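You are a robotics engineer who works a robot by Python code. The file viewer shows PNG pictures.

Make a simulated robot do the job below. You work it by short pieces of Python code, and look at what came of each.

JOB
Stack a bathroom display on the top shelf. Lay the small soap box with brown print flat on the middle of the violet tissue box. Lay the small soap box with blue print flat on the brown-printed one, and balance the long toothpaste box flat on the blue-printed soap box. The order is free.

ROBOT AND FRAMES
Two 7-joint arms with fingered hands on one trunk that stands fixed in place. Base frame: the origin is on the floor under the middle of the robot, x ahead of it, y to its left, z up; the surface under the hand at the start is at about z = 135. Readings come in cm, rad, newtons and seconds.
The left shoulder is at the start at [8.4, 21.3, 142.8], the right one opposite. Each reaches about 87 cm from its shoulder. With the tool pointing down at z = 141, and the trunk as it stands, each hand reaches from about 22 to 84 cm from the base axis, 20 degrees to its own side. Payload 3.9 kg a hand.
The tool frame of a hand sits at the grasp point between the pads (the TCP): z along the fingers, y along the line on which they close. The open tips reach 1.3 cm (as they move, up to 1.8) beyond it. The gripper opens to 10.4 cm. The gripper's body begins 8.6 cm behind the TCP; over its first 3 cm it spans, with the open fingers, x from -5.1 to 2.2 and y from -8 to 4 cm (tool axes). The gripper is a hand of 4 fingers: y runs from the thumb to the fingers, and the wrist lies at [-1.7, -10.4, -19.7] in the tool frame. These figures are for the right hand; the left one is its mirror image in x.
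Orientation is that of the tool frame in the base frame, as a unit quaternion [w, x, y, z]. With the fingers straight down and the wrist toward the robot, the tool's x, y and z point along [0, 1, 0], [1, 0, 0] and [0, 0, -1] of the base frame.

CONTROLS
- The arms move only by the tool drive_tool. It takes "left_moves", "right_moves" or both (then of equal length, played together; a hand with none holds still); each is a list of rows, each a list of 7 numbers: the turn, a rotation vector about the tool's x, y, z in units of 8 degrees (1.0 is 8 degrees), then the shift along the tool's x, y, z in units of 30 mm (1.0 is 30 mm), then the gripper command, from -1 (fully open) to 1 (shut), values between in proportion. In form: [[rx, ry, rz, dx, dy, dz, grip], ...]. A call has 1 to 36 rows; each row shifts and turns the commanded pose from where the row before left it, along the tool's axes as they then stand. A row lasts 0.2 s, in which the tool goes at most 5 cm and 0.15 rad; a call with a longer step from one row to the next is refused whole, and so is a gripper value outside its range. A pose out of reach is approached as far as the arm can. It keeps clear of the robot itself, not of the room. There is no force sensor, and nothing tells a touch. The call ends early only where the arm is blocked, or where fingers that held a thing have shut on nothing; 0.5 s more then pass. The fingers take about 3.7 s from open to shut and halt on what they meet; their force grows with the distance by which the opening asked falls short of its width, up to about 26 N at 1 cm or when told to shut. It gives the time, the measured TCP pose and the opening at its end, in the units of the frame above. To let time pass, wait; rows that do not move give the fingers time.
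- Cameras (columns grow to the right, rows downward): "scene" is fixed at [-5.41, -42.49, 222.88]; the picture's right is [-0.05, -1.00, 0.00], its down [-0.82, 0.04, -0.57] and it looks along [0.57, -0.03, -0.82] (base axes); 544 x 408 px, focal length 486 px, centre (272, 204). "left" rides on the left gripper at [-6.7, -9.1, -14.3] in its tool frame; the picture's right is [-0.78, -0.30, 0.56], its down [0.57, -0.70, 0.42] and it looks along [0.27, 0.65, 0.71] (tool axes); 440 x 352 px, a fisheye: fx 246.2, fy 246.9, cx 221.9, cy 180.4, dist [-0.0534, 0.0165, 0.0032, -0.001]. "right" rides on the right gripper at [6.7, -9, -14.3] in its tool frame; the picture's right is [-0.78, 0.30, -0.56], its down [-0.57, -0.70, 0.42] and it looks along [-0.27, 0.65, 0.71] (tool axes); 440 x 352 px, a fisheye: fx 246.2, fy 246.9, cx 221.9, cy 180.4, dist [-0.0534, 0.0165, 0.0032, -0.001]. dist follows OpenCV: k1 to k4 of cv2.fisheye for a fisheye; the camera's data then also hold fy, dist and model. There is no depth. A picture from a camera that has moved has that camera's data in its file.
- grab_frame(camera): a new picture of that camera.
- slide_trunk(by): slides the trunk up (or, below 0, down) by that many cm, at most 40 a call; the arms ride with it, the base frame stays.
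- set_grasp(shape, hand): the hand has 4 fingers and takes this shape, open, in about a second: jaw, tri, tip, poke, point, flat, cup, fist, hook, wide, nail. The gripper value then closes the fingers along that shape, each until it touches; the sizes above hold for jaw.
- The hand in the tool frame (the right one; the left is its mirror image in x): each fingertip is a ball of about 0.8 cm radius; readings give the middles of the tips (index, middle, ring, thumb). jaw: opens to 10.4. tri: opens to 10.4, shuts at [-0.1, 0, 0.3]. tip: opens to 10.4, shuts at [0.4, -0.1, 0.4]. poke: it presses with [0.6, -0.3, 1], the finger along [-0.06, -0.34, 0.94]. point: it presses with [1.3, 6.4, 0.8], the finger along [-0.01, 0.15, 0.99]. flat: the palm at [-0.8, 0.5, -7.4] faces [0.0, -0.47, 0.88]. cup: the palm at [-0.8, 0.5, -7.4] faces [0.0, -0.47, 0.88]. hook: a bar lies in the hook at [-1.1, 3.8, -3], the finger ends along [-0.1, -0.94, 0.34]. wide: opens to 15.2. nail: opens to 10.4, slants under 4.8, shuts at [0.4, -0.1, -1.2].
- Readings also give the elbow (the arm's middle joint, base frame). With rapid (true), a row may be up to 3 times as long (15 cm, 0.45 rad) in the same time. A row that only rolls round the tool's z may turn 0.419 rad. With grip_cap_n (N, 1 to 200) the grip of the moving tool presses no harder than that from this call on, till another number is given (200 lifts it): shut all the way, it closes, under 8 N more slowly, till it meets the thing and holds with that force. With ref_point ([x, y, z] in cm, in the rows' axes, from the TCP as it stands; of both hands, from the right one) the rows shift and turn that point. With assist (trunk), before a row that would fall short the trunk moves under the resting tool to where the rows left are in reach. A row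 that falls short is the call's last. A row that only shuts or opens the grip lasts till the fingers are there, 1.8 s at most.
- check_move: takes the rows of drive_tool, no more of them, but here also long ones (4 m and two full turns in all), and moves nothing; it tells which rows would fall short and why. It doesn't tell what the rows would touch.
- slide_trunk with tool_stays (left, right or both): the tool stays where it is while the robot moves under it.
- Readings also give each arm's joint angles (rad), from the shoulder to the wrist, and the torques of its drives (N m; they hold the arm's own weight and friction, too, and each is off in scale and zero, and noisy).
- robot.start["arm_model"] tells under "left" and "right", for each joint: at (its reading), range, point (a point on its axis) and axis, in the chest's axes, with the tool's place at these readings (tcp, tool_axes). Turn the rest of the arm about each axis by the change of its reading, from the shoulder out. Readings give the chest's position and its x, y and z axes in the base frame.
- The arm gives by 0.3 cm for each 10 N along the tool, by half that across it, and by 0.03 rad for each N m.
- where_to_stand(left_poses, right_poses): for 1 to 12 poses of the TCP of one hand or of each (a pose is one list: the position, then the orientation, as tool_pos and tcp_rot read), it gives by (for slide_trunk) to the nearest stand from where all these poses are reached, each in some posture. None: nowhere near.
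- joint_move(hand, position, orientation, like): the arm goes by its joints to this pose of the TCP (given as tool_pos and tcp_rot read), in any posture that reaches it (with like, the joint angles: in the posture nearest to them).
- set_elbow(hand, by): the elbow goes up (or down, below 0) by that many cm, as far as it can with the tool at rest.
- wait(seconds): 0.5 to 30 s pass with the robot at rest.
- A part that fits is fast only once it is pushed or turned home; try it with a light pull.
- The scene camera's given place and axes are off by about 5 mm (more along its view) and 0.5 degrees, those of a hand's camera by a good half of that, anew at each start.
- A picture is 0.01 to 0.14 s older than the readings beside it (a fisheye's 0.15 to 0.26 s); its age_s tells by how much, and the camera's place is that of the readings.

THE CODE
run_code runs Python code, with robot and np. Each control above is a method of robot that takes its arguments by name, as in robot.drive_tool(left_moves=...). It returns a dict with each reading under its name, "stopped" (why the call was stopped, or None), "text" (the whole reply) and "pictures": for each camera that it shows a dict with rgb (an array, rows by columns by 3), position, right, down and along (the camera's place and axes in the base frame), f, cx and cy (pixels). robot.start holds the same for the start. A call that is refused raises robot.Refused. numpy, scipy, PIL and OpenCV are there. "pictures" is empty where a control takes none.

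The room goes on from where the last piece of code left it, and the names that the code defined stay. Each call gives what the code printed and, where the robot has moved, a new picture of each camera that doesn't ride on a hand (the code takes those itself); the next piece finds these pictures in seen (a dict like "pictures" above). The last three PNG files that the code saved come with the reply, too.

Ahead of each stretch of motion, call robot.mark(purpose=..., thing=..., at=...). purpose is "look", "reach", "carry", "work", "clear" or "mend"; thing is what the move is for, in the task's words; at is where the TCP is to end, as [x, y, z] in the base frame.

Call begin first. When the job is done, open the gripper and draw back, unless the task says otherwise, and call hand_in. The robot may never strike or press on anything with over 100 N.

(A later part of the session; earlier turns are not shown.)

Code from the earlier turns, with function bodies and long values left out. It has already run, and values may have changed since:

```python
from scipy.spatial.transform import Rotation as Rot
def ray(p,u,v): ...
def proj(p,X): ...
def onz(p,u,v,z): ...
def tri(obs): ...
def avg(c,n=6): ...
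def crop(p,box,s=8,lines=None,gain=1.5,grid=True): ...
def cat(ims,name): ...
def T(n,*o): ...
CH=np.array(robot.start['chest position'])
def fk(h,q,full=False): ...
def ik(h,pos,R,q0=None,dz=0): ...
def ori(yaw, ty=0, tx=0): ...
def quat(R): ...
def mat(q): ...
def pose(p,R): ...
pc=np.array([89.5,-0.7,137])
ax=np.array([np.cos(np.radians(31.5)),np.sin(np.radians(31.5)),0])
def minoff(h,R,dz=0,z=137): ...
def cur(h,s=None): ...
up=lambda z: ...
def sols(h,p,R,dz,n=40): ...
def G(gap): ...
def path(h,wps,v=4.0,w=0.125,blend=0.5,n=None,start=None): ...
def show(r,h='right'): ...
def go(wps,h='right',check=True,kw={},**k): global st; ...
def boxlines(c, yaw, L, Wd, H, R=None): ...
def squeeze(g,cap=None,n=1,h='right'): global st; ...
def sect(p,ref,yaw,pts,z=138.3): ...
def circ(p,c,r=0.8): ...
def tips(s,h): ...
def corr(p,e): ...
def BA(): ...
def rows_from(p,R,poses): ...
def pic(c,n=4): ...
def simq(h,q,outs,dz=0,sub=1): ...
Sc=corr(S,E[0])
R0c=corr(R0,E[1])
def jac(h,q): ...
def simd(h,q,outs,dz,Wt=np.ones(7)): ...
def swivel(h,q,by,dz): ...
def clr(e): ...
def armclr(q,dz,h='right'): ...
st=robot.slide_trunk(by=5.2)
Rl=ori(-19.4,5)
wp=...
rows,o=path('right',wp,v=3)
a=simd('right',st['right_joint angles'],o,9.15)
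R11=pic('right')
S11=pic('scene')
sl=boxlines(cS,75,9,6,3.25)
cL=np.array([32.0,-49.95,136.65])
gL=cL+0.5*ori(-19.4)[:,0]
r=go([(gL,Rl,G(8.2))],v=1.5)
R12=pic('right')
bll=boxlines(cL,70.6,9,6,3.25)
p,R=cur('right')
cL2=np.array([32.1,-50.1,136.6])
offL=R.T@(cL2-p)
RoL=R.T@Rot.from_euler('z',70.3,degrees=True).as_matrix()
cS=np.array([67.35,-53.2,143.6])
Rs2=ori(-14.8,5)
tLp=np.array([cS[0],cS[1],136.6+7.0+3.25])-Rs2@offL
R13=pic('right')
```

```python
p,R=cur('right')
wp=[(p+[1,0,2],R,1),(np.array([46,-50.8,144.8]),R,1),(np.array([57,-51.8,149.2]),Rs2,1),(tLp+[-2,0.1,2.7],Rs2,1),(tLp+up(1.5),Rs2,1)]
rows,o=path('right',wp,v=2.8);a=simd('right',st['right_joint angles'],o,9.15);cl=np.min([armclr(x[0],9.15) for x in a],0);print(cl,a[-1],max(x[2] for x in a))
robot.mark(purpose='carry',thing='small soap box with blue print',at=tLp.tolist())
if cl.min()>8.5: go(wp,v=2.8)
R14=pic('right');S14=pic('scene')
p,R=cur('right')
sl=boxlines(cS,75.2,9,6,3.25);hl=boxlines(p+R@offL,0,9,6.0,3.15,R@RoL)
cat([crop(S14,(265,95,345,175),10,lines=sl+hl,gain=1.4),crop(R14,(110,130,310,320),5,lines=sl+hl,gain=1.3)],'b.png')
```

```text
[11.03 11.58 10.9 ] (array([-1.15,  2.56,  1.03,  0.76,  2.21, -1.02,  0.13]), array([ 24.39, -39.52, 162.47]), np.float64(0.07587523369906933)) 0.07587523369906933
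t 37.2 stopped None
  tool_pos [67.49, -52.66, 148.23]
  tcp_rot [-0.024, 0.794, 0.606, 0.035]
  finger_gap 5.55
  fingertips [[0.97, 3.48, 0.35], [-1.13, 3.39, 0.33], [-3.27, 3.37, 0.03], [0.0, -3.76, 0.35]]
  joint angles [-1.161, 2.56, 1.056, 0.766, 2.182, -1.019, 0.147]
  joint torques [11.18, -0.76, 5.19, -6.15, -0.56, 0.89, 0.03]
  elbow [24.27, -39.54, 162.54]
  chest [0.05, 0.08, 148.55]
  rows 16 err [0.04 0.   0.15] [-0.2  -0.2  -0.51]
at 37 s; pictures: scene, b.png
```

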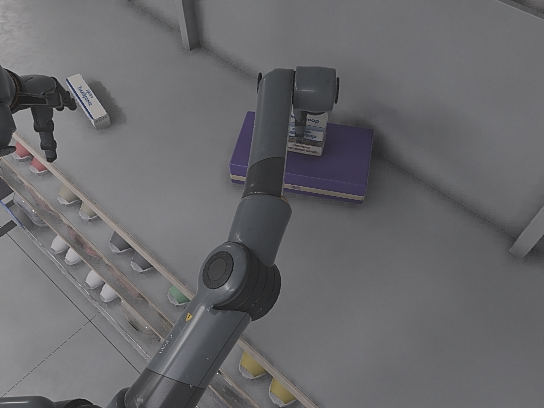

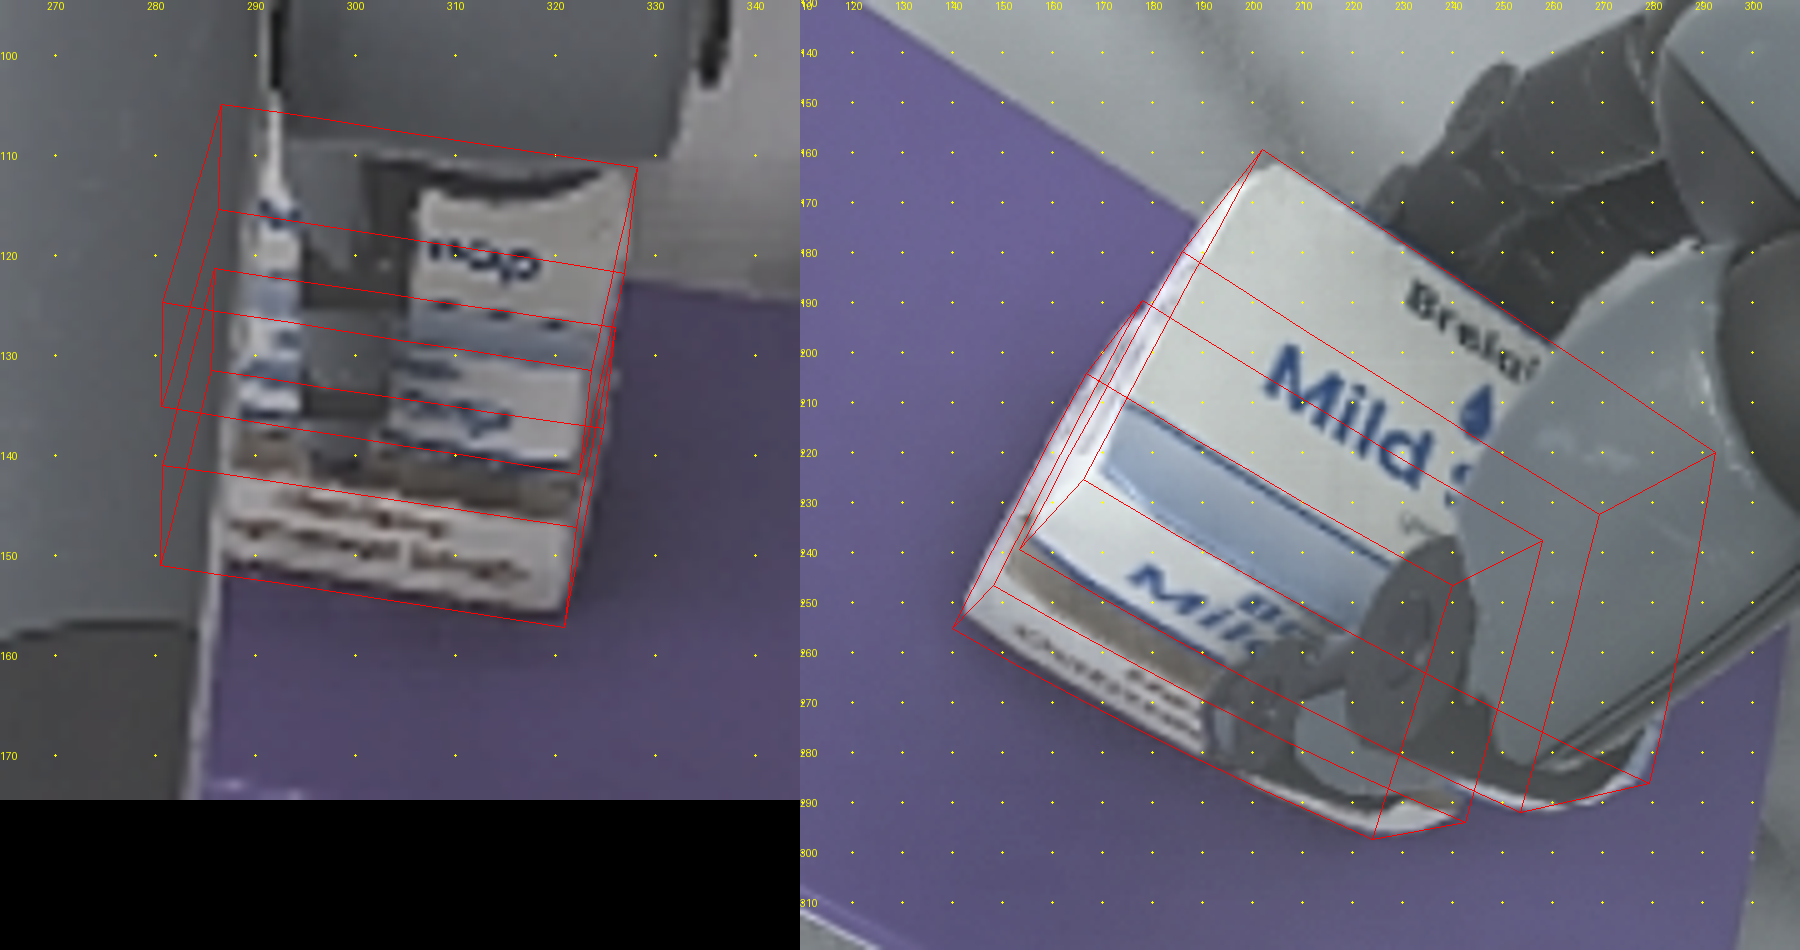

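```python
p,R=cur('right')
tL_=np.array([67.52,-52.55,146.68])
robot.mark(purpose='carry',thing='small soap box with blue print',at=tL_.tolist())
go([(tL_,R,1)],v=0.7)
R15=pic('right');S15=pic('scene')
p,R=cur('right');hl=boxlines(p+R@offL,0,9,6.0,3.15,R@RoL)
cat([crop(S15,(265,95,345,175),10,gain=1.4),crop(R15,(110,130,310,320),5,gain=1.3)],'b.png')
for wp in [[(p+up(5),R,1)],[(p+up(2),R,1),(p+[0,0,5],ori(-15,5,10),1)]]:
    rows,o=path('right',wp,v=1.5);print(robot.check_move(right_moves=rows)['text'])
```

```text
t 38.7 stopped None
  tool_pos [67.66, -52.54, 146.69]
  tcp_rot [-0.025, 0.794, 0.607, 0.035]
  finger_gap 5.55
  fingertips [[0.97, 3.48, 0.35], [-1.13, 3.39, 0.33], [-3.27, 3.37, 0.03], [0.0, -3.76, 0.35]]
  joint angles [-1.155, 2.531, 1.033, 0.841, 2.168, -0.974, 0.176]
  joint torques [10.11, 0.46, 6.0, -6.4, -0.49, 0.7, 0.04]
  elbow [23.82, -40.09, 162.11]
  chest [0.03, 0.05, 148.55]
  rows 5 err [0.14 0.01 0.01] [0.09 0.07 0.09]
right hand would fall short: row 5 (row 5: joint 1, 2 at its end (1 is at the shoulder); short by 0.8 cm and 0.0 rad; another posture of the arm reaches the last pose; with assist the robot looks for a place from which the rows are in reach)
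right fingertips at the last pose, as now bent (base frame): [[71.0, -52.6, 151.4], [70.4, -54.6, 151.3], [69.8, -56.7, 151.3], [63.8, -51.7, 151.3]]
every row is in reach
right fingertips at the last pose, as now bent (base frame): [[71.0, -52.6, 152.0], [70.4, -54.6, 151.9], [69.8, -56.7, 151.9], [63.9, -51.8, 150.7]]
at 39 s; pictures: scene, b.png
```

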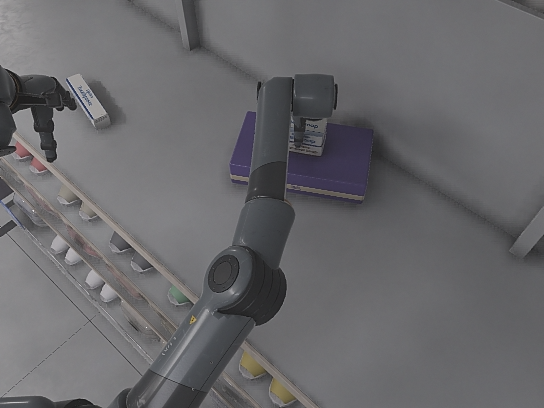

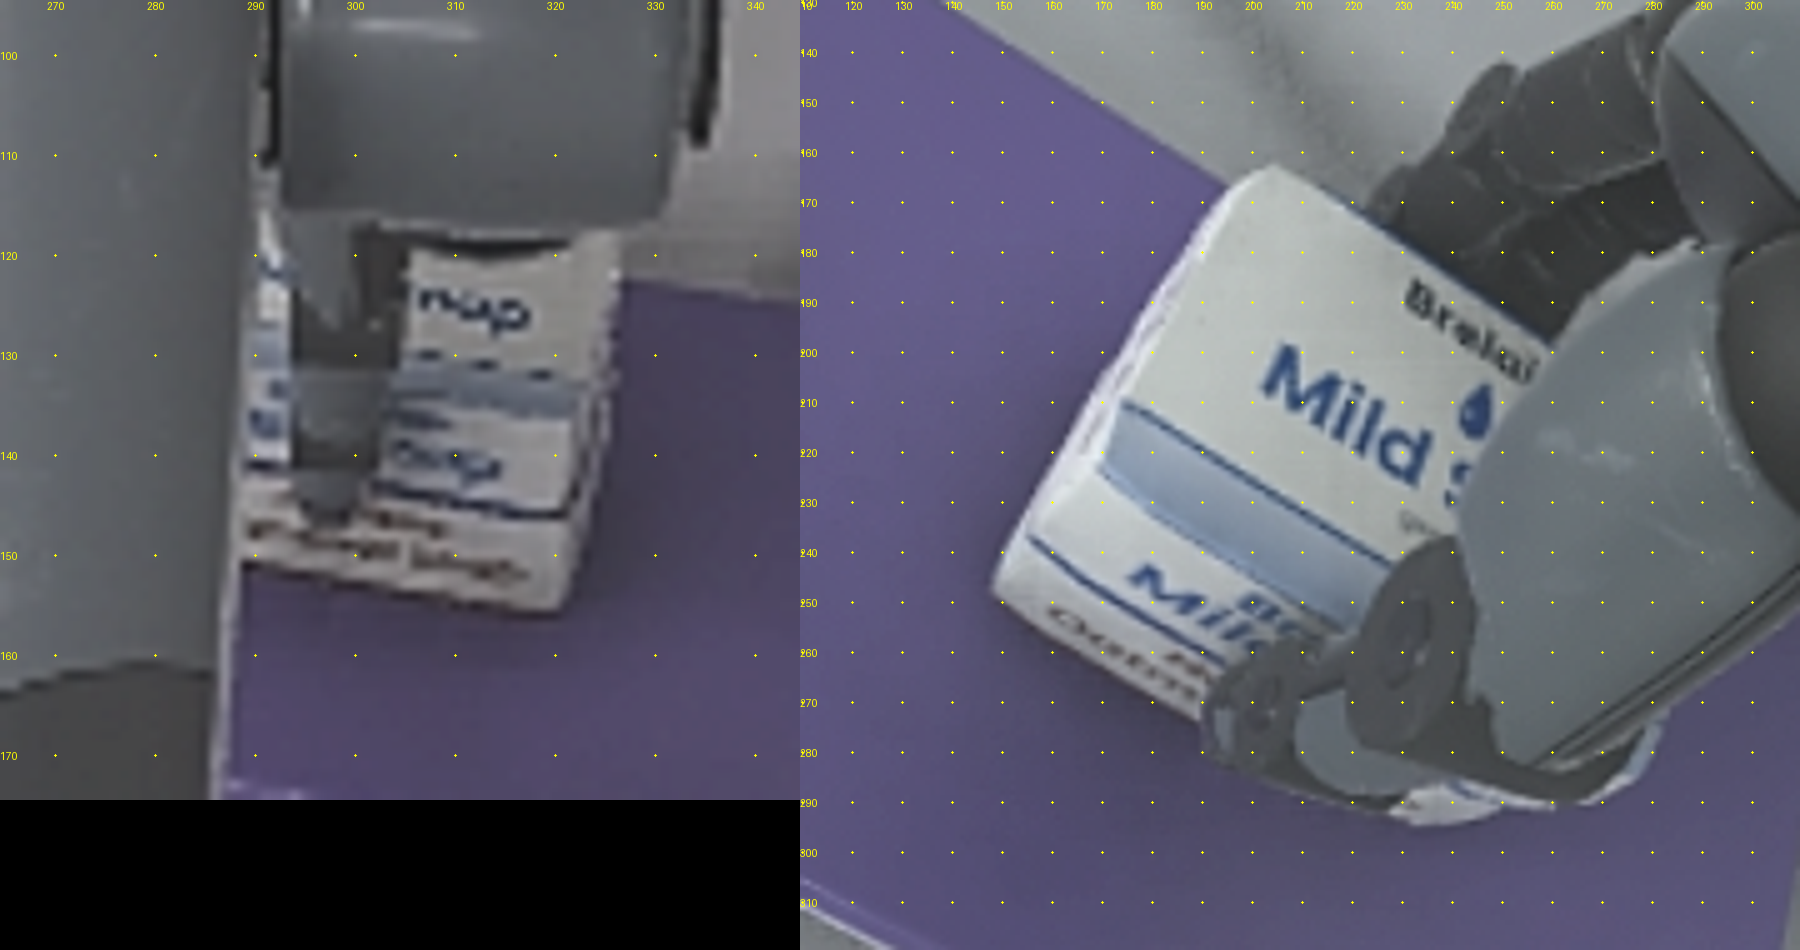

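```python
p,R=cur('right')
robot.mark(purpose='clear',thing='small soap box with blue print',at=(p+up(5)).tolist())
squeeze(G(8.6))
R16=pic('right');S16=pic('scene');L16=pic('left')
cat([crop(S16,(265,95,345,175),10,gain=1.4),crop(R16,(110,130,310,320),5,gain=1.3)],'b.png')
pl=boxlines(np.array([89.5,-0.6,136.7]),31.5,17.9,3.7,3.4)
uv=proj(L16,[89.5,-0.6,136.7])[0].astype(int)
cat([crop(Sc,(55,65,125,140),8,lines=pl,gain=1.2),crop(L16,(uv[0]-35,uv[1]-25,uv[0]+35,uv[1]+25),8,lines=pl,gain=1.2),crop(R0c,(110,8,160,60),10,lines=pl,gain=1.0)],'a.png')
print(proj(R11,[89.5,-0.6,136.7]),proj(R16,[89.5,-0.6,136.7]))
def minoff2(R,dz=9.15,z=137.3):
    q=np.array([1.5,0.25,-1.2,0.9,0.6,-1.0,2.1]);best=None
    for off in np.arange(11,-1,-0.5):
        p=pc-off*ax;p[2]=z;q,e=ik('right',p,R,q,dz)
        if e>0.08 or q[3]<0.52:break
        best=(float(off),q)
    return best
for yaw in [-58.5,-50,-43]:
    for tx in [0,8,15]:
        o=[(ty,minoff2(ori(yaw,ty,tx))) for ty in [25,30,35,40]]
        print(yaw,tx,[(a,b and b[0]) for a,b in o],o[2][1][1])
```

```text
t 40.0 stopped None
  tool_pos [67.69, -52.56, 146.66]
  tcp_rot [-0.025, 0.794, 0.607, 0.035]
  finger_gap 8.47
  fingertips [[1.21, 5.01, 0.35], [-1.16, 5.18, 0.44], [-3.48, 5.05, 0.12], [-0.02, -5.22, 0.25]]
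  joint angles [-1.159, 2.532, 1.033, 0.836, 2.169, -0.976, 0.175]
  joint torques [10.31, -0.33, 5.63, -6.1, -0.54, 0.74, 0.0]
  elbow [23.98, -40.33, 162.25]
  chest [0.03, 0.05, 148.55]
[[ 54.82 -31.89]] [[-34.56  37.84]]
-58.5 0 [(25, 8.0), (30, 6.5), (35, 5.0), (40, 4.0)] [ 1.55  0.21 -1.25  0.58  0.73 -1.15  2.08]
-58.5 8 [(25, 7.5), (30, 6.0), (35, 4.5), (40, 3.5)] [ 1.54  0.16 -1.31  0.53  0.62 -1.14  2.11]
-58.5 15 [(25, 7.0), (30, 6.0), (35, 4.5), (40, 3.5)] [ 1.53  0.16 -1.37  0.56  0.52 -1.16  2.16]
-50 0 [(25, 6.5), (30, 5.5), (35, 4.0), (40, 3.0)] [ 1.54  0.23 -1.22  0.57  0.78 -1.04  1.93]
-50 8 [(25, 6.0), (30, 4.5), (35, 3.5), (40, 2.5)] [ 1.51  0.21 -1.26  0.59  0.62 -1.03  1.99]
-50 15 [(25, 5.5), (30, 4.0), (35, 3.0), (40, 2.0)] [ 1.5   0.19 -1.32  0.57  0.51 -1.01  2.05]
-43 0 [(25, 6.0), (30, 4.5), (35, 3.5), (40, 2.5)] [ 1.52  0.24 -1.14  0.56  0.78 -0.96  1.76]
-43 8 [(25, 5.0), (30, 3.5), (35, 2.5), (40, 1.5)] [ 1.52  0.22 -1.27  0.56  0.7  -0.91  1.87]
-43 15 [(25, 4.0), (30, 3.0), (35, 2.0), (40, 1.0)] [ 1.49  0.21 -1.3   0.57  0.53 -0.89  1.95]
at 40 s; pictures: scene, b.png, a.png
```

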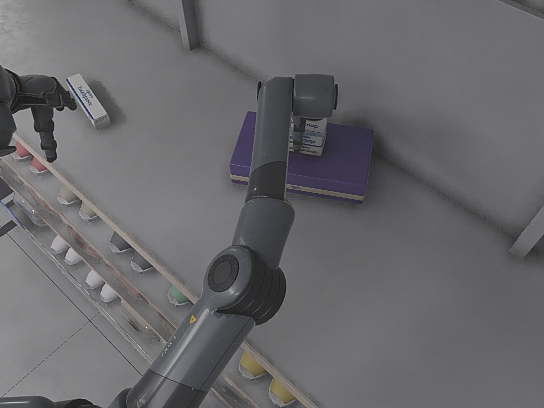

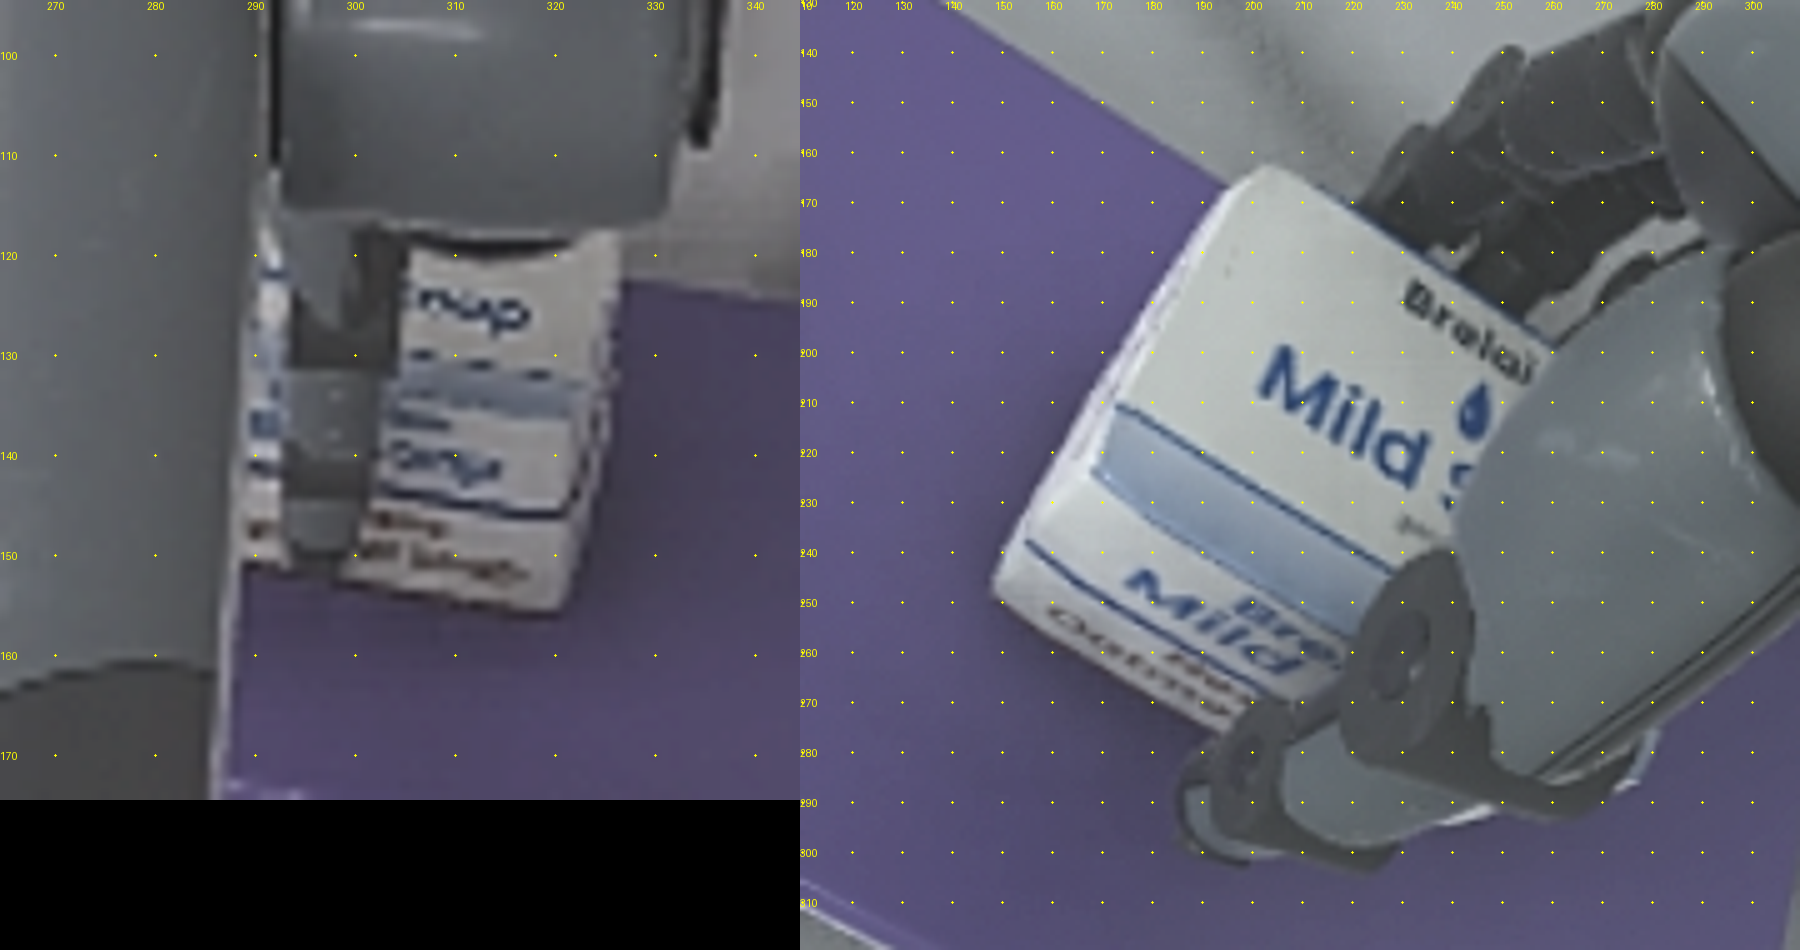

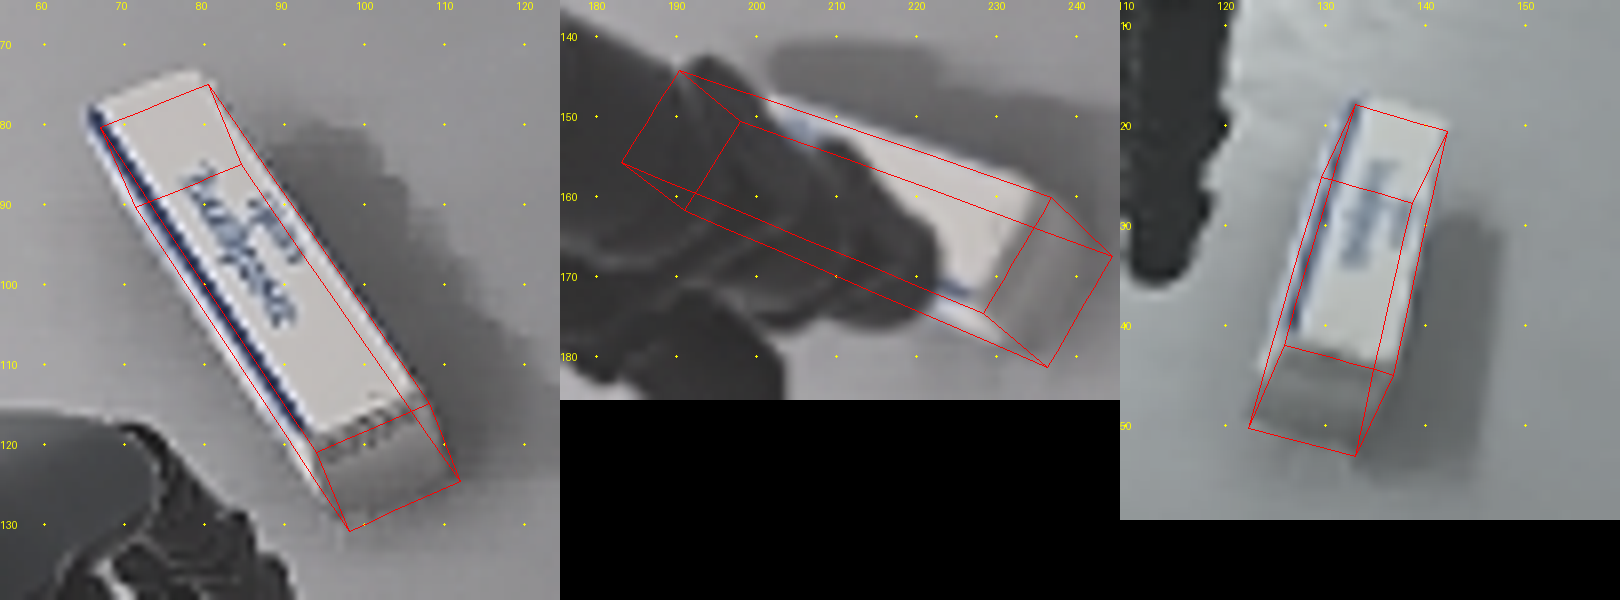

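```python
dz=9.15
pc=np.array([89.8,-0.35,136.8]);Rp=ori(-48.5,30,10)
gP=pc-5*ax;gP[2]=137.2
preP=gP-3.5*ax+up(6)
for name,pp,RR in [('grasp',gP,Rp),('pre',preP,Rp)]:
    print(name)
    for q,e in sols('right',pp,RR,dz,16):print('  ',q,e,np.array(armclr(q,dz)))
for axis in [75,65,55,45]:
    a_=np.array([np.cos(np.radians(axis)),np.sin(np.radians(axis)),0]);pp=np.array([67.45,-53.15,153])-5*a_
    print(axis,ik('right',pp,ori(axis-80,30,10),[1.7,1.2,-1.3,0.9,1.4,-1.3,0.6],dz))
p,R=cur('right');q_=st['right_joint angles']
for via in [[60,-48,154],[55,-48,155],[50,-48,155]]:
    via=np.array(via,float)
    rows,o=path('right',[(p+up(2),R,-1),(p+[-.5,0,5.5],ori(-15,8,8),-1),(via,ori(-25,15,10),-1)],v=3)
    a=simd('right',q_,o,dz);qa=a[-1][0];print(via,qa,a[-1][1],max(x[2] for x in a))
    qb,e=ik('right',preP,Rp,[1.7,0.3,-1.7,0.8,1.2,-1.1,2.0],dz)
    for t in np.linspace(0,1,7):
        q=qa+(qb-qa)*t;X,RR,P_=fk('right',q,True);print('    ',X+CH+up(dz),P_[3]+CH+up(dz),np.array(armclr(q,dz)))
```

```text
grasp
   [ 1.45 -0.25  0.9   0.73  2.06  0.99 -2.07] [ 34.9   -9.58 145.17] [17.1  13.49 13.68]
   [ 1.42 -0.   -0.5   0.43 -0.06 -1.09  1.69] [ 36.24 -12.58 145.98] [15.32 11.53 11.53]
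   [ 1.43 -0.05 -0.33  0.38 -0.21 -1.06  1.66] [ 35.97 -11.71 146.23] [16.07 11.97 11.97]
   [ 1.44  0.1  -0.85  0.53  0.25 -1.12  1.78] [ 36.93 -14.81 146.25] [14.17 11.29 11.29]
   [ 1.44  0.13 -0.92  0.55  0.31 -1.12  1.81] [ 37.07 -15.27 146.46] [14.09 11.41 11.41]
   [ 1.5   0.21 -1.2   0.62  0.56 -1.11  1.9 ] [ 37.57 -16.92 147.93] [14.55 12.51 12.51]
   [ 1.56  0.19 -0.67  0.37 -2.84  1.05 -1.62] [ 37.59 -16.38 151.06] [17.54 16.29 16.29]
   [ 1.59  0.2  -0.79  0.35 -2.73  1.03 -1.6 ] [ 37.54 -16.15 151.61] [18.12 16.32 16.89]
   [ 1.73  0.18 -1.68  0.21 -1.85  0.91 -1.56] [ 37.04 -14.27 153.1 ] [20.18 16.32 19.63]
pre
   [ 1.31 -0.01 -0.21  0.79 -0.28 -1.32  1.49] [ 36.08 -14.05 143.09] [12.68 11.49 11.49]
   [ 1.3   0.09  0.03  0.92  2.84  1.36 -1.93] [ 36.97 -17.44 143.71] [11.01 12.39 11.01]
   [ 1.44 -0.38  0.94  1.07  2.09  1.11 -2.29] [ 33.    -6.51 144.19] [19.57 16.22 16.22]
   [ 1.46  0.37 -0.61  0.8  -2.84  1.31 -1.65] [ 38.05 -22.22 149.69] [14.92 17.36 14.92]
   [ 2.02 -0.38  2.31  0.72 -2.38 -0.69  1.34] [ 31.13  -3.06 154.75] [28.85 21.84 25.79]
   [ 2.02 -0.38  2.31  0.72 -2.38 -0.69  1.34] [ 31.13  -3.06 154.75] [28.85 21.84 25.79]
75 (array([ 1.49,  1.2 , -0.47,  0.36,  1.6 , -1.44, -0.26]), np.float64(0.9166469556686822))
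65 (array([ 1.39,  1.53, -0.99,  0.89,  2.06, -1.12,  0.07]), np.float64(0.000121143437765702))
55 (array([ 1.44,  1.71, -1.2 ,  1.21,  1.99, -0.91,  0.39]), np.float64(7.301043296368088e-05))
45 (array([ 1.53,  1.81, -1.36,  1.45,  1.75, -0.81,  0.76]), np.float64(3.607622366876692e-05))
[ 60. -48. 154.] [-0.62  2.01  0.88  1.64  1.63 -0.96  0.83] [ 10.9  -48.06 161.08] 6.947597861758453e-14
     [ 60. -48. 154.] [ 10.9  -48.06 161.08] [26.32 29.22 26.32]
     [ 57.26 -60.09 148.88] [  8.7  -50.55 154.87] [20.14 22.92 20.14]
     [ 60.25 -60.6  137.93] [ 12.05 -50.92 147.76] [12.78 14.5  12.78]
     [ 68.29 -49.5  129.21] [ 19.91 -48.13 143.4 ] [8.4 8.8 8.4]
     [ 75.92 -32.25 127.26] [ 29.05 -41.99 144.05] [9.05 8.76 8.76]
     [ 80.32 -16.19 131.85] [ 35.66 -33.28 149.57] [14.57 13.92 13.92]
     [ 82.55  -4.79 143.2 ] [ 37.15 -23.44 157.8 ] [22.92 21.88 21.88]
[ 55. -48. 155.] [-0.57  1.81  0.97  1.8   1.54 -1.13  0.84] [  7.66 -49.95 157.24] 7.008490078105135e-14
     [ 55. -48. 155.] [  7.66 -49.95 157.24] [22.68 26.75 22.68]
     [ 55.79 -56.18 147.81] [  8.04 -51.21 150.61] [15.96 19.6  15.96]
     [ 61.33 -53.95 137.58] [ 13.19 -50.43 144.49] [ 9.5  12.03  9.5 ]
     [ 69.45 -42.05 130.35] [ 21.57 -46.88 141.67] [6.67 7.84 6.67]
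     [ 75.79 -26.14 128.68] [ 30.2  -40.59 143.54] [8.54 8.79 8.54]
     [ 79.56 -12.89 132.41] [ 36.03 -32.37 149.57] [14.57 14.08 14.08]
     [ 82.55  -4.79 143.2 ] [ 37.15 -23.44 157.8 ] [22.92 21.88 21.88]
[ 50. -48. 155.] [-0.57  1.63  1.09  1.96  1.49 -1.27  0.83] [  4.76 -50.87 153.32] 5.744659805514011e-14
     [ 50. -48. 155.] [  4.76 -50.87 153.32] [19.23 24.   19.23]
     [ 53.61 -53.07 146.98] [  7.22 -51.25 146.66] [12.28 16.57 12.28]
     [ 61.09 -48.62 137.55] [ 13.77 -49.68 141.45] [6.46 9.8  6.46]
     [ 69.36 -35.92 131.29] [ 22.6  -45.67 139.88] [4.88 6.76 4.88]
     [ 74.95 -20.88 129.57] [ 30.97 -39.38 142.76] [7.76 8.48 7.76]
     [ 78.58  -9.94 132.5 ] [ 36.31 -31.61 149.34] [14.34 13.97 13.97]
     [ 82.55  -4.79 143.2 ] [ 37.15 -23.44 157.8 ] [22.92 21.88 21.88]
at 40 s; pictures: none, as the robot has not moved
```

```python
import time
t0=time.time();res=[]
for v1 in [[56,-47,153],[52,-46,153],[49,-44,152]]:
  for v2 in [[54,-38,146],[56,-32,148],[54,-28,151],[60,-30,150],None]:
    wp=[(p+up(2),R,-1),(p+[-.5,0,5.5],ori(-15,8,8),-1),(np.array(v1,float),ori(-22,12,10),-1)]+([(np.array(v2,float),ori(-30,20,10),-1)] if v2 else [])+[(preP,Rp,-1),(gP,Rp,-1)]
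    rows,o=path('right',wp,v=3.6)
    a=simd('right',q_,o,dz)
    print(v1,v2,len(rows),a[-1][0],a[-1][1],round(max(x[2] for x in a),2),np.min([armclr(x[0],dz) for x in a],0),'maxstep',np.abs(np.diff([x[0] for x in a],axis=0)).max().round(2))
print(time.time()-t0)
```

```text
[56, -47, 153] [54, -38, 146] 25 [-1.15  2.56  1.1   1.84  0.78 -0.75  2.47] [ 24.24 -39.56 162.62] 22.34 [21.05 20.06 21.05] maxstep 0.27
[56, -47, 153] [56, -32, 148] 25 [-1.15  2.56  1.1   1.83  0.78 -0.75  2.47] [ 24.32 -39.47 162.63] 22.24 [23.11 20.05 23.11] maxstep 0.27
[56, -47, 153] [54, -28, 151] 25 [-1.15  2.56  1.1   1.83  0.78 -0.75  2.47] [ 24.36 -39.42 162.64] 26.14 [23.12 20.07 23.12] maxstep 0.7
[56, -47, 153] [60, -30, 150] 24 [-1.15  2.55  1.1   1.84  0.77 -0.75  2.47] [ 24.14 -39.68 162.61] 22.48 [23.82 20.08 23.82] maxstep 0.27
[56, -47, 153] None 24 [-1.15  2.57  1.1   1.83  0.78 -0.75  2.47] [ 24.4  -39.38 162.64] 22.13 [24.27 20.04 24.27] maxstep 0.31
[52, -46, 153] [54, -38, 146] 26 [-1.15  2.56  1.1   1.83  0.78 -0.75  2.47] [ 24.31 -39.48 162.63] 22.24 [20.3  20.05 20.3 ] maxstep 0.26
[52, -46, 153] [56, -32, 148] 26 [-1.15  2.56  1.1   1.84  0.78 -0.75  2.47] [ 24.26 -39.54 162.63] 22.32 [20.84 20.06 20.84] maxstep 0.26
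[52, -46, 153] [54, -28, 151] 26 [-1.15  2.56  1.1   1.83  0.78 -0.75  2.47] [ 24.34 -39.44 162.64] 26.89 [20.87 20.07 20.87] maxstep 0.7
[52, -46, 153] [60, -30, 150] 25 [-1.15  2.56  1.1   1.83  0.78 -0.75  2.47] [ 24.3  -39.49 162.63] 22.26 [21.34 20.06 21.34] maxstep 0.26
[52, -46, 153] None 25 [-1.15  2.56  1.1   1.84  0.78 -0.75  2.47] [ 24.28 -39.52 162.63] 22.29 [21.41 20.06 21.41] maxstep 0.36
[49, -44, 152] [54, -38, 146] 27 [-1.15  2.56  1.1   1.83  0.78 -0.75  2.47] [ 24.38 -39.4  162.64] 22.15 [18.92 20.04 18.92] maxstep 0.26
[49, -44, 152] [56, -32, 148] 26 [-1.15  2.56  1.1   1.84  0.78 -0.75  2.47] [ 24.24 -39.56 162.62] 22.35 [19.27 20.07 19.27] maxstep 0.27
[49, -44, 152] [54, -28, 151] 27 [-1.15  2.56  1.1   1.83  0.78 -0.75  2.47] [ 24.32 -39.47 162.63] 24.26 [19.24 20.09 19.24] maxstep 0.34
[49, -44, 152] [60, -30, 150] 26 [-1.15  2.56  1.1   1.83  0.78 -0.75  2.47] [ 24.35 -39.44 162.64] 22.2 [19.35 20.06 19.35] maxstep 0.27
[49, -44, 152] None 26 [-1.15  2.55  1.1   1.84  0.78 -0.75  2.47] [ 24.2  -39.61 162.62] 22.4 [19.35 20.07 19.35] maxstep 0.27
5.93793249130249
at 40 s; pictures: none, as the robot has not moved
```

```python
for via,o1,nxt,o2 in [([56,-46,154],(-28,18,10),[58,-38,154],(-32,22,10)),([56,-42,154],(-30,20,10),[59,-34,154],(-35,24,10)),([55,-38,153],(-30,20,10),[59,-30,153],(-35,24,10)),([56,-42,154],(-30,20,10),[62,-30,153],(-38,25,10))]:
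    via=np.array(via,float);nxt=np.array(nxt,float)
    rows,o=path('right',[(p+up(2),R,-1),(p+[-.5,0,5.5],ori(-15,8,8),-1),(via,ori(*o1),-1)],v=3)
    a=simd('right',q_,o,dz);qa=a[-1][0];print(via,qa,a[-1][1],max(x[2] for x in a))
    like=qa.copy();d=1.65-qa[0];like[0]+=d;like[2]-=d;like[1]=1.65
    qb,e=ik('right',nxt,ori(*o2),like,dz);print('  qb',qb,e)
    for t in np.linspace(0,1,7):
        q=qa+(qb-qa)*t;X,RR,P_=fk('right',q,True);print('    ',X+CH+up(dz),P_[3]+CH+up(dz))
    rows,o=path('right',[(preP,Rp,-1),(gP,Rp,-1)],v=3.5,start=(nxt,ori(*o2)))
    a=simd('right',qb,o,dz);print('  end',a[-1],np.min([armclr(x[0],dz) for x in a],0))
pl_,Rl_=cur('left');print(pl_)
for tgt,yaw in [([45,22,162],10),([42,25,162],15)]:
    rows,o=path('left',[(np.array(tgt,float),ori(yaw),-1)]);print(robot.check_move(left_moves=rows)['text'],simd('left',st['left_joint angles'],o,dz)[-1])
```

```text
[ 56. -46. 154.] [-0.57  1.82  0.94  1.86  1.49 -1.09  0.98] [  7.81 -49.91 157.34] 5.978511550884332e-14
  qb [ 1.62  1.94 -1.29  2.11  1.38 -1.05  1.34] 1.726724034590103e-05
     [ 56. -46. 154.] [  7.81 -49.91 157.34]
     [ 57.24 -43.43 153.25] [  9.13 -49.84 157.4 ]
     [ 58.12 -41.41 153.02] [ 10.1  -49.65 157.92]
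     [ 58.61 -40.04 153.17] [ 10.6  -49.41 158.67]
     [ 58.7  -39.21 153.52] [ 10.62 -49.22 159.41]
     [ 58.47 -38.66 153.86] [ 10.24 -49.11 159.92]
     [ 58. -38. 154.] [  9.67 -49.11 160.07]
  end (array([ 1.62,  0.29, -1.56,  0.7 ,  0.87, -1.05,  2.03]), array([ 37.85, -18.02, 150.92]), np.float64(8.501992215866067e-14)) [16.91 15.08 15.08]
[ 56. -42. 154.] [-0.57  1.83  0.95  1.96  1.44 -1.1   1.15] [  7.98 -49.82 157.58] 7.509013970762549e-14
  qb [ 1.62  1.87 -1.28  2.15  1.29 -1.1   1.52] 1.5610004745761602e-05
     [ 56. -42. 154.] [  7.98 -49.82 157.58]
     [ 56.95 -40.36 153.22] [  9.1  -49.87 157.3 ]
     [ 57.84 -38.78 152.82] [ 10.19 -49.8  157.43]
     [ 58.54 -37.34 152.79] [ 11.09 -49.63 157.89]
     [ 59.   -36.08 153.05] [ 11.7  -49.4  158.59]
     [ 59.16 -34.99 153.49] [ 11.97 -49.16 159.39]
     [ 59. -34. 154.] [ 11.91 -48.93 160.18]
  end (array([ 1.61,  0.29, -1.56,  0.7 ,  0.87, -1.05,  2.03]), array([ 37.85, -18.02, 150.9 ]), np.float64(2.7936217119333105e-14)) [16.89 15.06 15.06]
[ 55. -38. 153.] [-0.55  1.82  0.94  2.08  1.38 -1.12  1.28] [  7.88 -49.89 157.38] 5.00872010693292e-14
  qb [ 1.62  1.8  -1.27  2.21  1.22 -1.15  1.64] 1.3456613207026492e-05
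     [ 55. -38. 153.] [  7.88 -49.89 157.38]
     [ 55.93 -36.89 152.2 ] [  9.04 -50.02 156.84]
     [ 56.91 -35.51 151.72] [ 10.34 -50.   156.72]
     [ 57.82 -33.97 151.59] [ 11.62 -49.83 157.05]
     [ 58.53 -32.44 151.8 ] [ 12.71 -49.53 157.8 ]
     [ 58.94 -31.07 152.29] [ 13.44 -49.12 158.89]
     [ 59. -30. 153.] [ 13.72 -48.67 160.19]
  end (array([ 1.61,  0.29, -1.55,  0.7 ,  0.87, -1.05,  2.03]), array([ 37.85, -18.02, 150.88]), np.float64(1.4513470590409754e-14)) [16.87 15.04 15.04]
[ 56. -42. 154.] [-0.57  1.83  0.95  1.96  1.44 -1.1   1.15] [  7.98 -49.82 157.58] 7.509013970762549e-14
  qb [ 1.61  1.7  -1.28  2.11  1.16 -1.17  1.69] 1.928047339949563e-05
     [ 56. -42. 154.] [  7.98 -49.82 157.58]
     [ 56.92 -41.46 152.91] [  8.94 -50.11 156.56]
     [ 58.18 -39.99 152.02] [ 10.44 -50.21 155.91]
     [ 59.57 -37.71 151.52] [ 12.26 -50.06 155.86]
     [ 60.79 -34.95 151.51] [ 14.12 -49.63 156.54]
     [ 61.64 -32.2  152.01] [ 15.67 -48.94 157.97]
     [ 62. -30. 153.] [ 16.58 -48.07 160.04]
  end (array([ 1.61,  0.29, -1.55,  0.7 ,  0.87, -1.05,  2.03]), array([ 37.85, -18.02, 150.87]), np.float64(2.9563123605882335e-14)) [16.86 15.04 15.04]
[ 55.04  -8.79 162.17]
every row is in reach
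left fingertips at the last pose, as now bent (base frame): [[51.0, 21.8, 161.7], [50.7, 24.1, 161.6], [50.3, 26.5, 162.0], [39.1, 21.0, 161.9]] (array([ 2.46,  1.68, -1.6 ,  2.19,  1.83, -1.62,  1.15]), array([ 13.62,  45.94, 166.49]), np.float64(2.4076739284041814e-14))
every row is in reach
left fingertips at the last pose, as now bent (base frame): [[48.0, 25.3, 161.7], [47.5, 27.6, 161.6], [46.9, 29.9, 162.0], [36.2, 23.4, 161.9]] (array([ 2.51,  1.79, -1.6 ,  2.26,  1.84, -1.71,  1.19]), array([ 11.37,  47.33, 164.59]), np.float64(1.8164703820360472e-14))
at 40 s; pictures: scene
```

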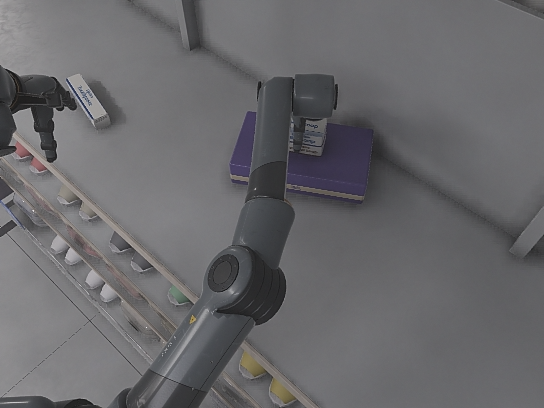

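```python
p,R=cur('right');via=np.array([56,-42,154.])
wp=[(p+up(2.8),R,G(8.6)),(p+[-.5,0,5.6],ori(-15,7,8),G(8.6)),(via,ori(-30,20,10),G(8.6))]
rr,o=path('right',wp,v=2.6,blend=0.4)
lr,_=path('left',[(np.array([49,23,162.]),Rl_,-1)],n=len(rr)+2)
rr,o=path('right',wp,v=2.6,blend=0.4,n=len(lr))
print(len(rr),np.array([x[0] for x in o])[:5],max(np.linalg.norm(r[3:6])*3 for r in lr))
c=robot.check_move(left_moves=lr,right_moves=rr);print(c['text'])
if 'every row is in reach' in c['text']:
    robot.mark(purpose='clear',thing='small soap box with blue print',at=via.tolist())
    st=robot.drive_tool(left_moves=lr,right_moves=rr);show(st);show(st,'left')
R17=pic('right');S17=pic('scene');L17=pic('left')
cat([crop(R17,(0,0,440,352),2,grid=False,gain=1.2),crop(L17,(0,0,440,352),2,grid=False,gain=1.2)],'a.png')
cU=np.array([67.5,-53.1,146.8]);ul=boxlines(cU,75,9,6,3.15)
crop(S17,(265,100,345,170),10,lines=sl+ul,gain=1.4).save('b.png')
qa=np.array(st['right_joint angles']);nxt=np.array([62,-30,153.]);Rn=ori(-38,25,10)
like=qa.copy();d=1.7-qa[0];like[0]+=d;like[2]-=d;like[1]=1.65
qb,e=ik('right',nxt,Rn,like,dz);print('  qb',qb,e)
for t in np.linspace(0,1,7):
    q=qa+(qb-qa)*t;X,RR,P_=fk('right',q,True);print('    ',X+CH+up(dz),P_[3]+CH+up(dz))
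```

```text
13 [[ 67.69 -52.56 147.43]
 [ 67.65 -52.56 148.95]
 [ 67.42 -52.54 150.78]
 [ 66.77 -52.13 152.09]
 [ 65.52 -50.98 152.51]] 2.9218333518700206
every row is in reach
left fingertips at the last pose, as now bent (base frame): [[54.9, 21.8, 161.7], [55.0, 24.1, 161.6], [55.0, 26.5, 162.0], [43.0, 23.0, 161.9]]
right fingertips at the last pose, as now bent (base frame): [[60.5, -43.6, 154.9], [59.7, -45.5, 154.2], [58.6, -47.5, 153.7], [51.3, -39.5, 152.8]]
t 43.2 stopped None
  tool_pos [55.56, -42.2, 153.94]
  tcp_rot [-0.013, 0.842, 0.504, 0.195]
  finger_gap 8.51
  fingertips [[1.06, 5.08, 0.45], [-1.16, 5.18, 0.44], [-3.48, 5.05, 0.12], [-0.02, -5.22, 0.25]]
  joint angles [-0.564, 1.806, 0.955, 1.977, 1.429, -1.107, 1.147]
  joint torques [5.54, 9.37, 9.65, -3.35, -0.74, 0.7, -0.04]
  elbow [7.79, -49.98, 156.92]
  chest [0.03, 0.05, 148.52]
t 43.2 stopped None
  tool_pos [49.01, 22.95, 161.83]
  tcp_rot [0.0, 0.707, 0.708, 0.0]
  finger_gap 10.37
  fingertips [[-1.16, 5.95, 0.24], [1.14, 6.01, 0.47], [3.58, 5.96, 0.05], [0.08, -6.01, 0.06]]
  joint angles [2.316, 1.662, -1.541, 2.079, 1.815, -1.497, 0.906]
  joint torques [10.66, -3.43, 6.81, -5.07, -1.5, 0.17, -0.03]
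  elbow [15.08, 45.7, 165.95]
  chest [0.03, 0.05, 148.52]
  qb [ 1.65  1.71 -1.33  2.11  1.17 -1.17  1.7 ] 1.9252386417865612e-05
     [ 55.5  -42.12 154.05] [  7.6  -50.01 157.05]
     [ 56.68 -41.19 152.81] [  8.86 -50.26 156.05]
     [ 58.13 -39.42 151.87] [ 10.57 -50.3  155.52]
     [ 59.6  -37.01 151.39] [ 12.5  -50.08 155.66]
     [ 60.85 -34.31 151.43] [ 14.34 -49.59 156.55]
     [ 61.67 -31.82 151.98] [ 15.77 -48.87 158.14]
     [ 62. -30. 153.] [ 16.48 -48.01 160.28]
at 43 s; pictures: scene, a.png, b.png
```

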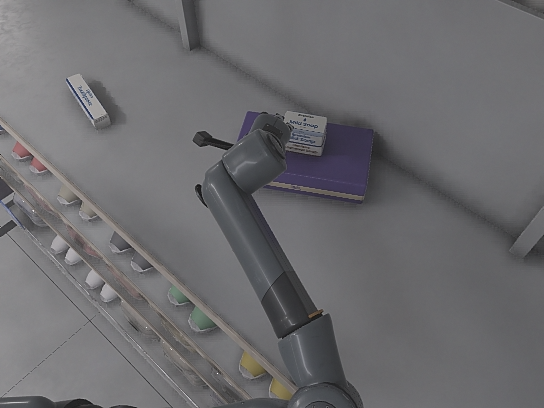

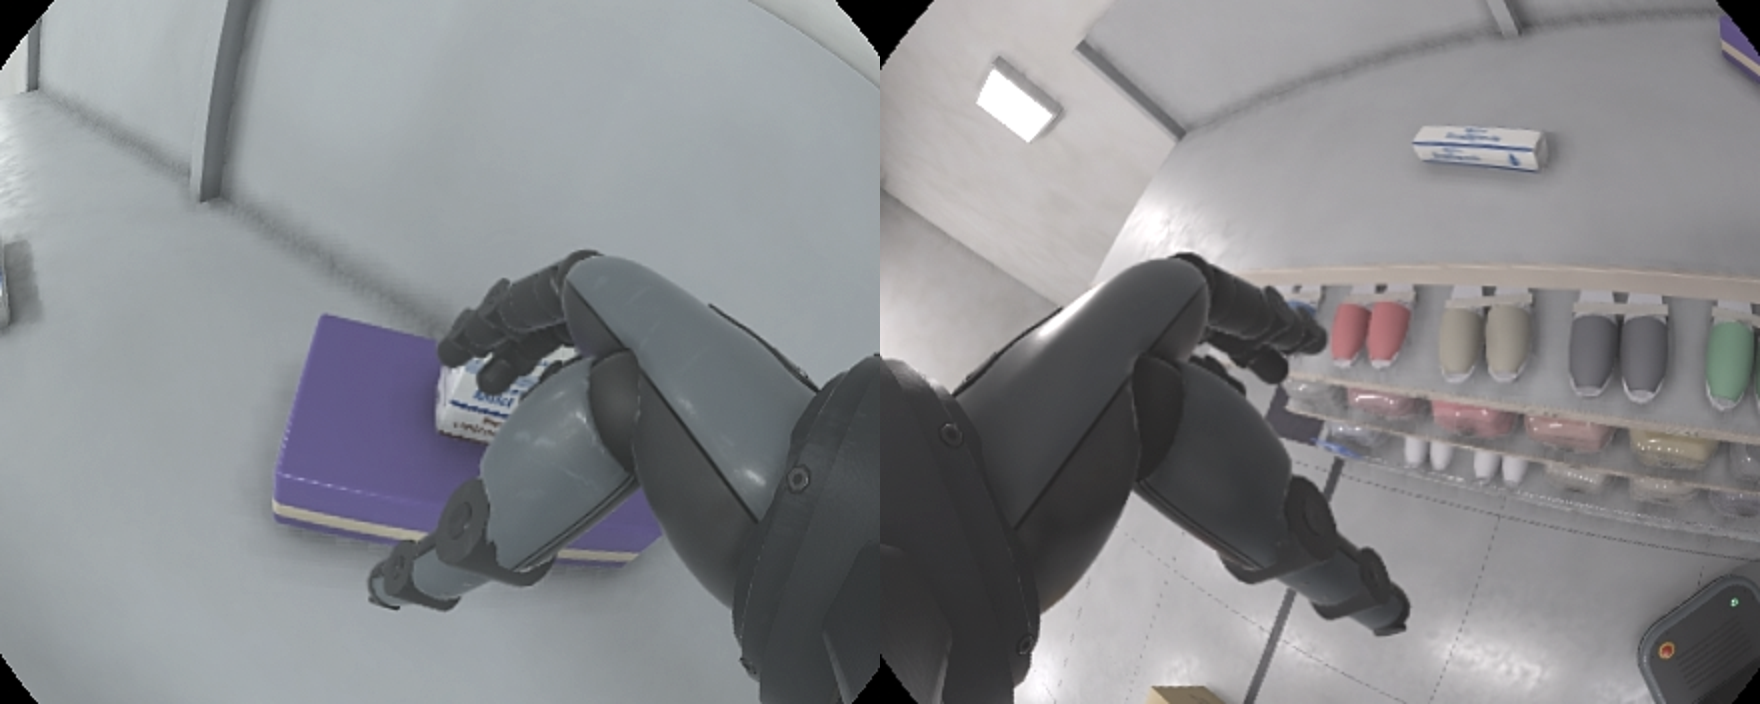

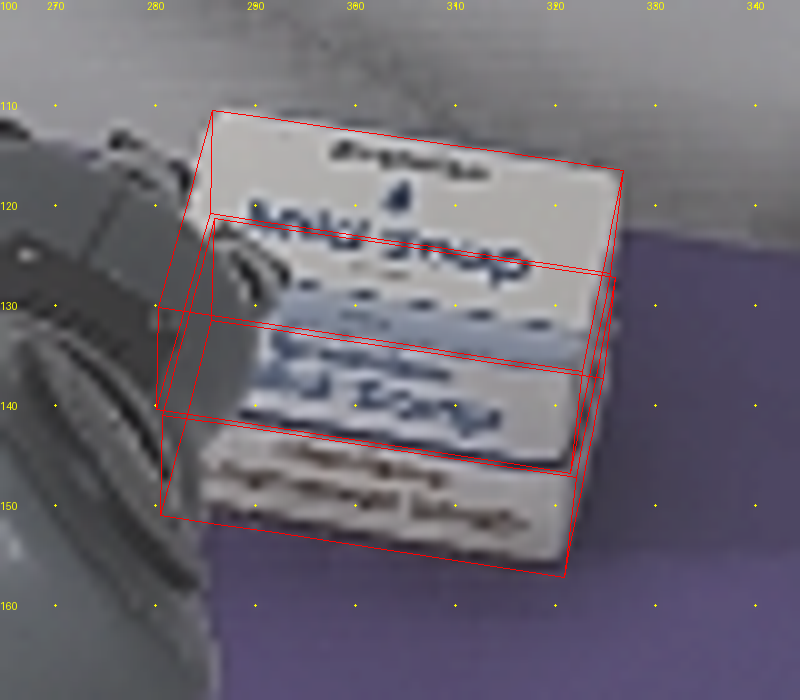

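```python
robot.mark(purpose='reach',thing='long toothpaste box',at=gP.tolist())
st=robot.joint_move(hand='right',position=nxt.tolist(),orientation=quat(Rn),like=[float(x) for x in qb]);show(st)
S18=pic('scene');L18=pic('left',6);R18=pic('right',6)
pl=boxlines(pc,31.5,18,3.7,3.6)
def around(p,X,w,h,s,**k):
    uv=proj(p,X)[0].astype(int);return crop(p,(uv[0]-w,uv[1]-h,uv[0]+w,uv[1]+h),s,**k)
cat([around(L18,pc,42,25,12,lines=pl,gain=1.1),around(R18,pc,35,45,10,lines=pl,gain=1.1)],'a.png')
cat([around(L18,pc,42,25,12,gain=1.1),around(R18,pc,35,45,10,gain=1.1)],'b.png')
```

```text
t 48.0 stopped None
  tool_pos [61.97, -29.97, 152.95]
  tcp_rot [-0.021, 0.866, 0.443, 0.231]
  finger_gap 8.51
  fingertips [[1.06, 5.08, 0.45], [-1.16, 5.18, 0.44], [-3.48, 5.05, 0.12], [-0.02, -5.22, 0.25]]
  joint angles [1.574, 1.702, -1.241, 2.112, 1.168, -1.178, 1.689]
  joint torques [7.73, 4.23, 9.29, -3.46, -0.96, 0.51, -0.02]
  elbow [16.76, -47.83, 159.77]
  chest [0.03, 0.09, 148.56]
at 48 s; pictures: scene, a.png, b.png
```

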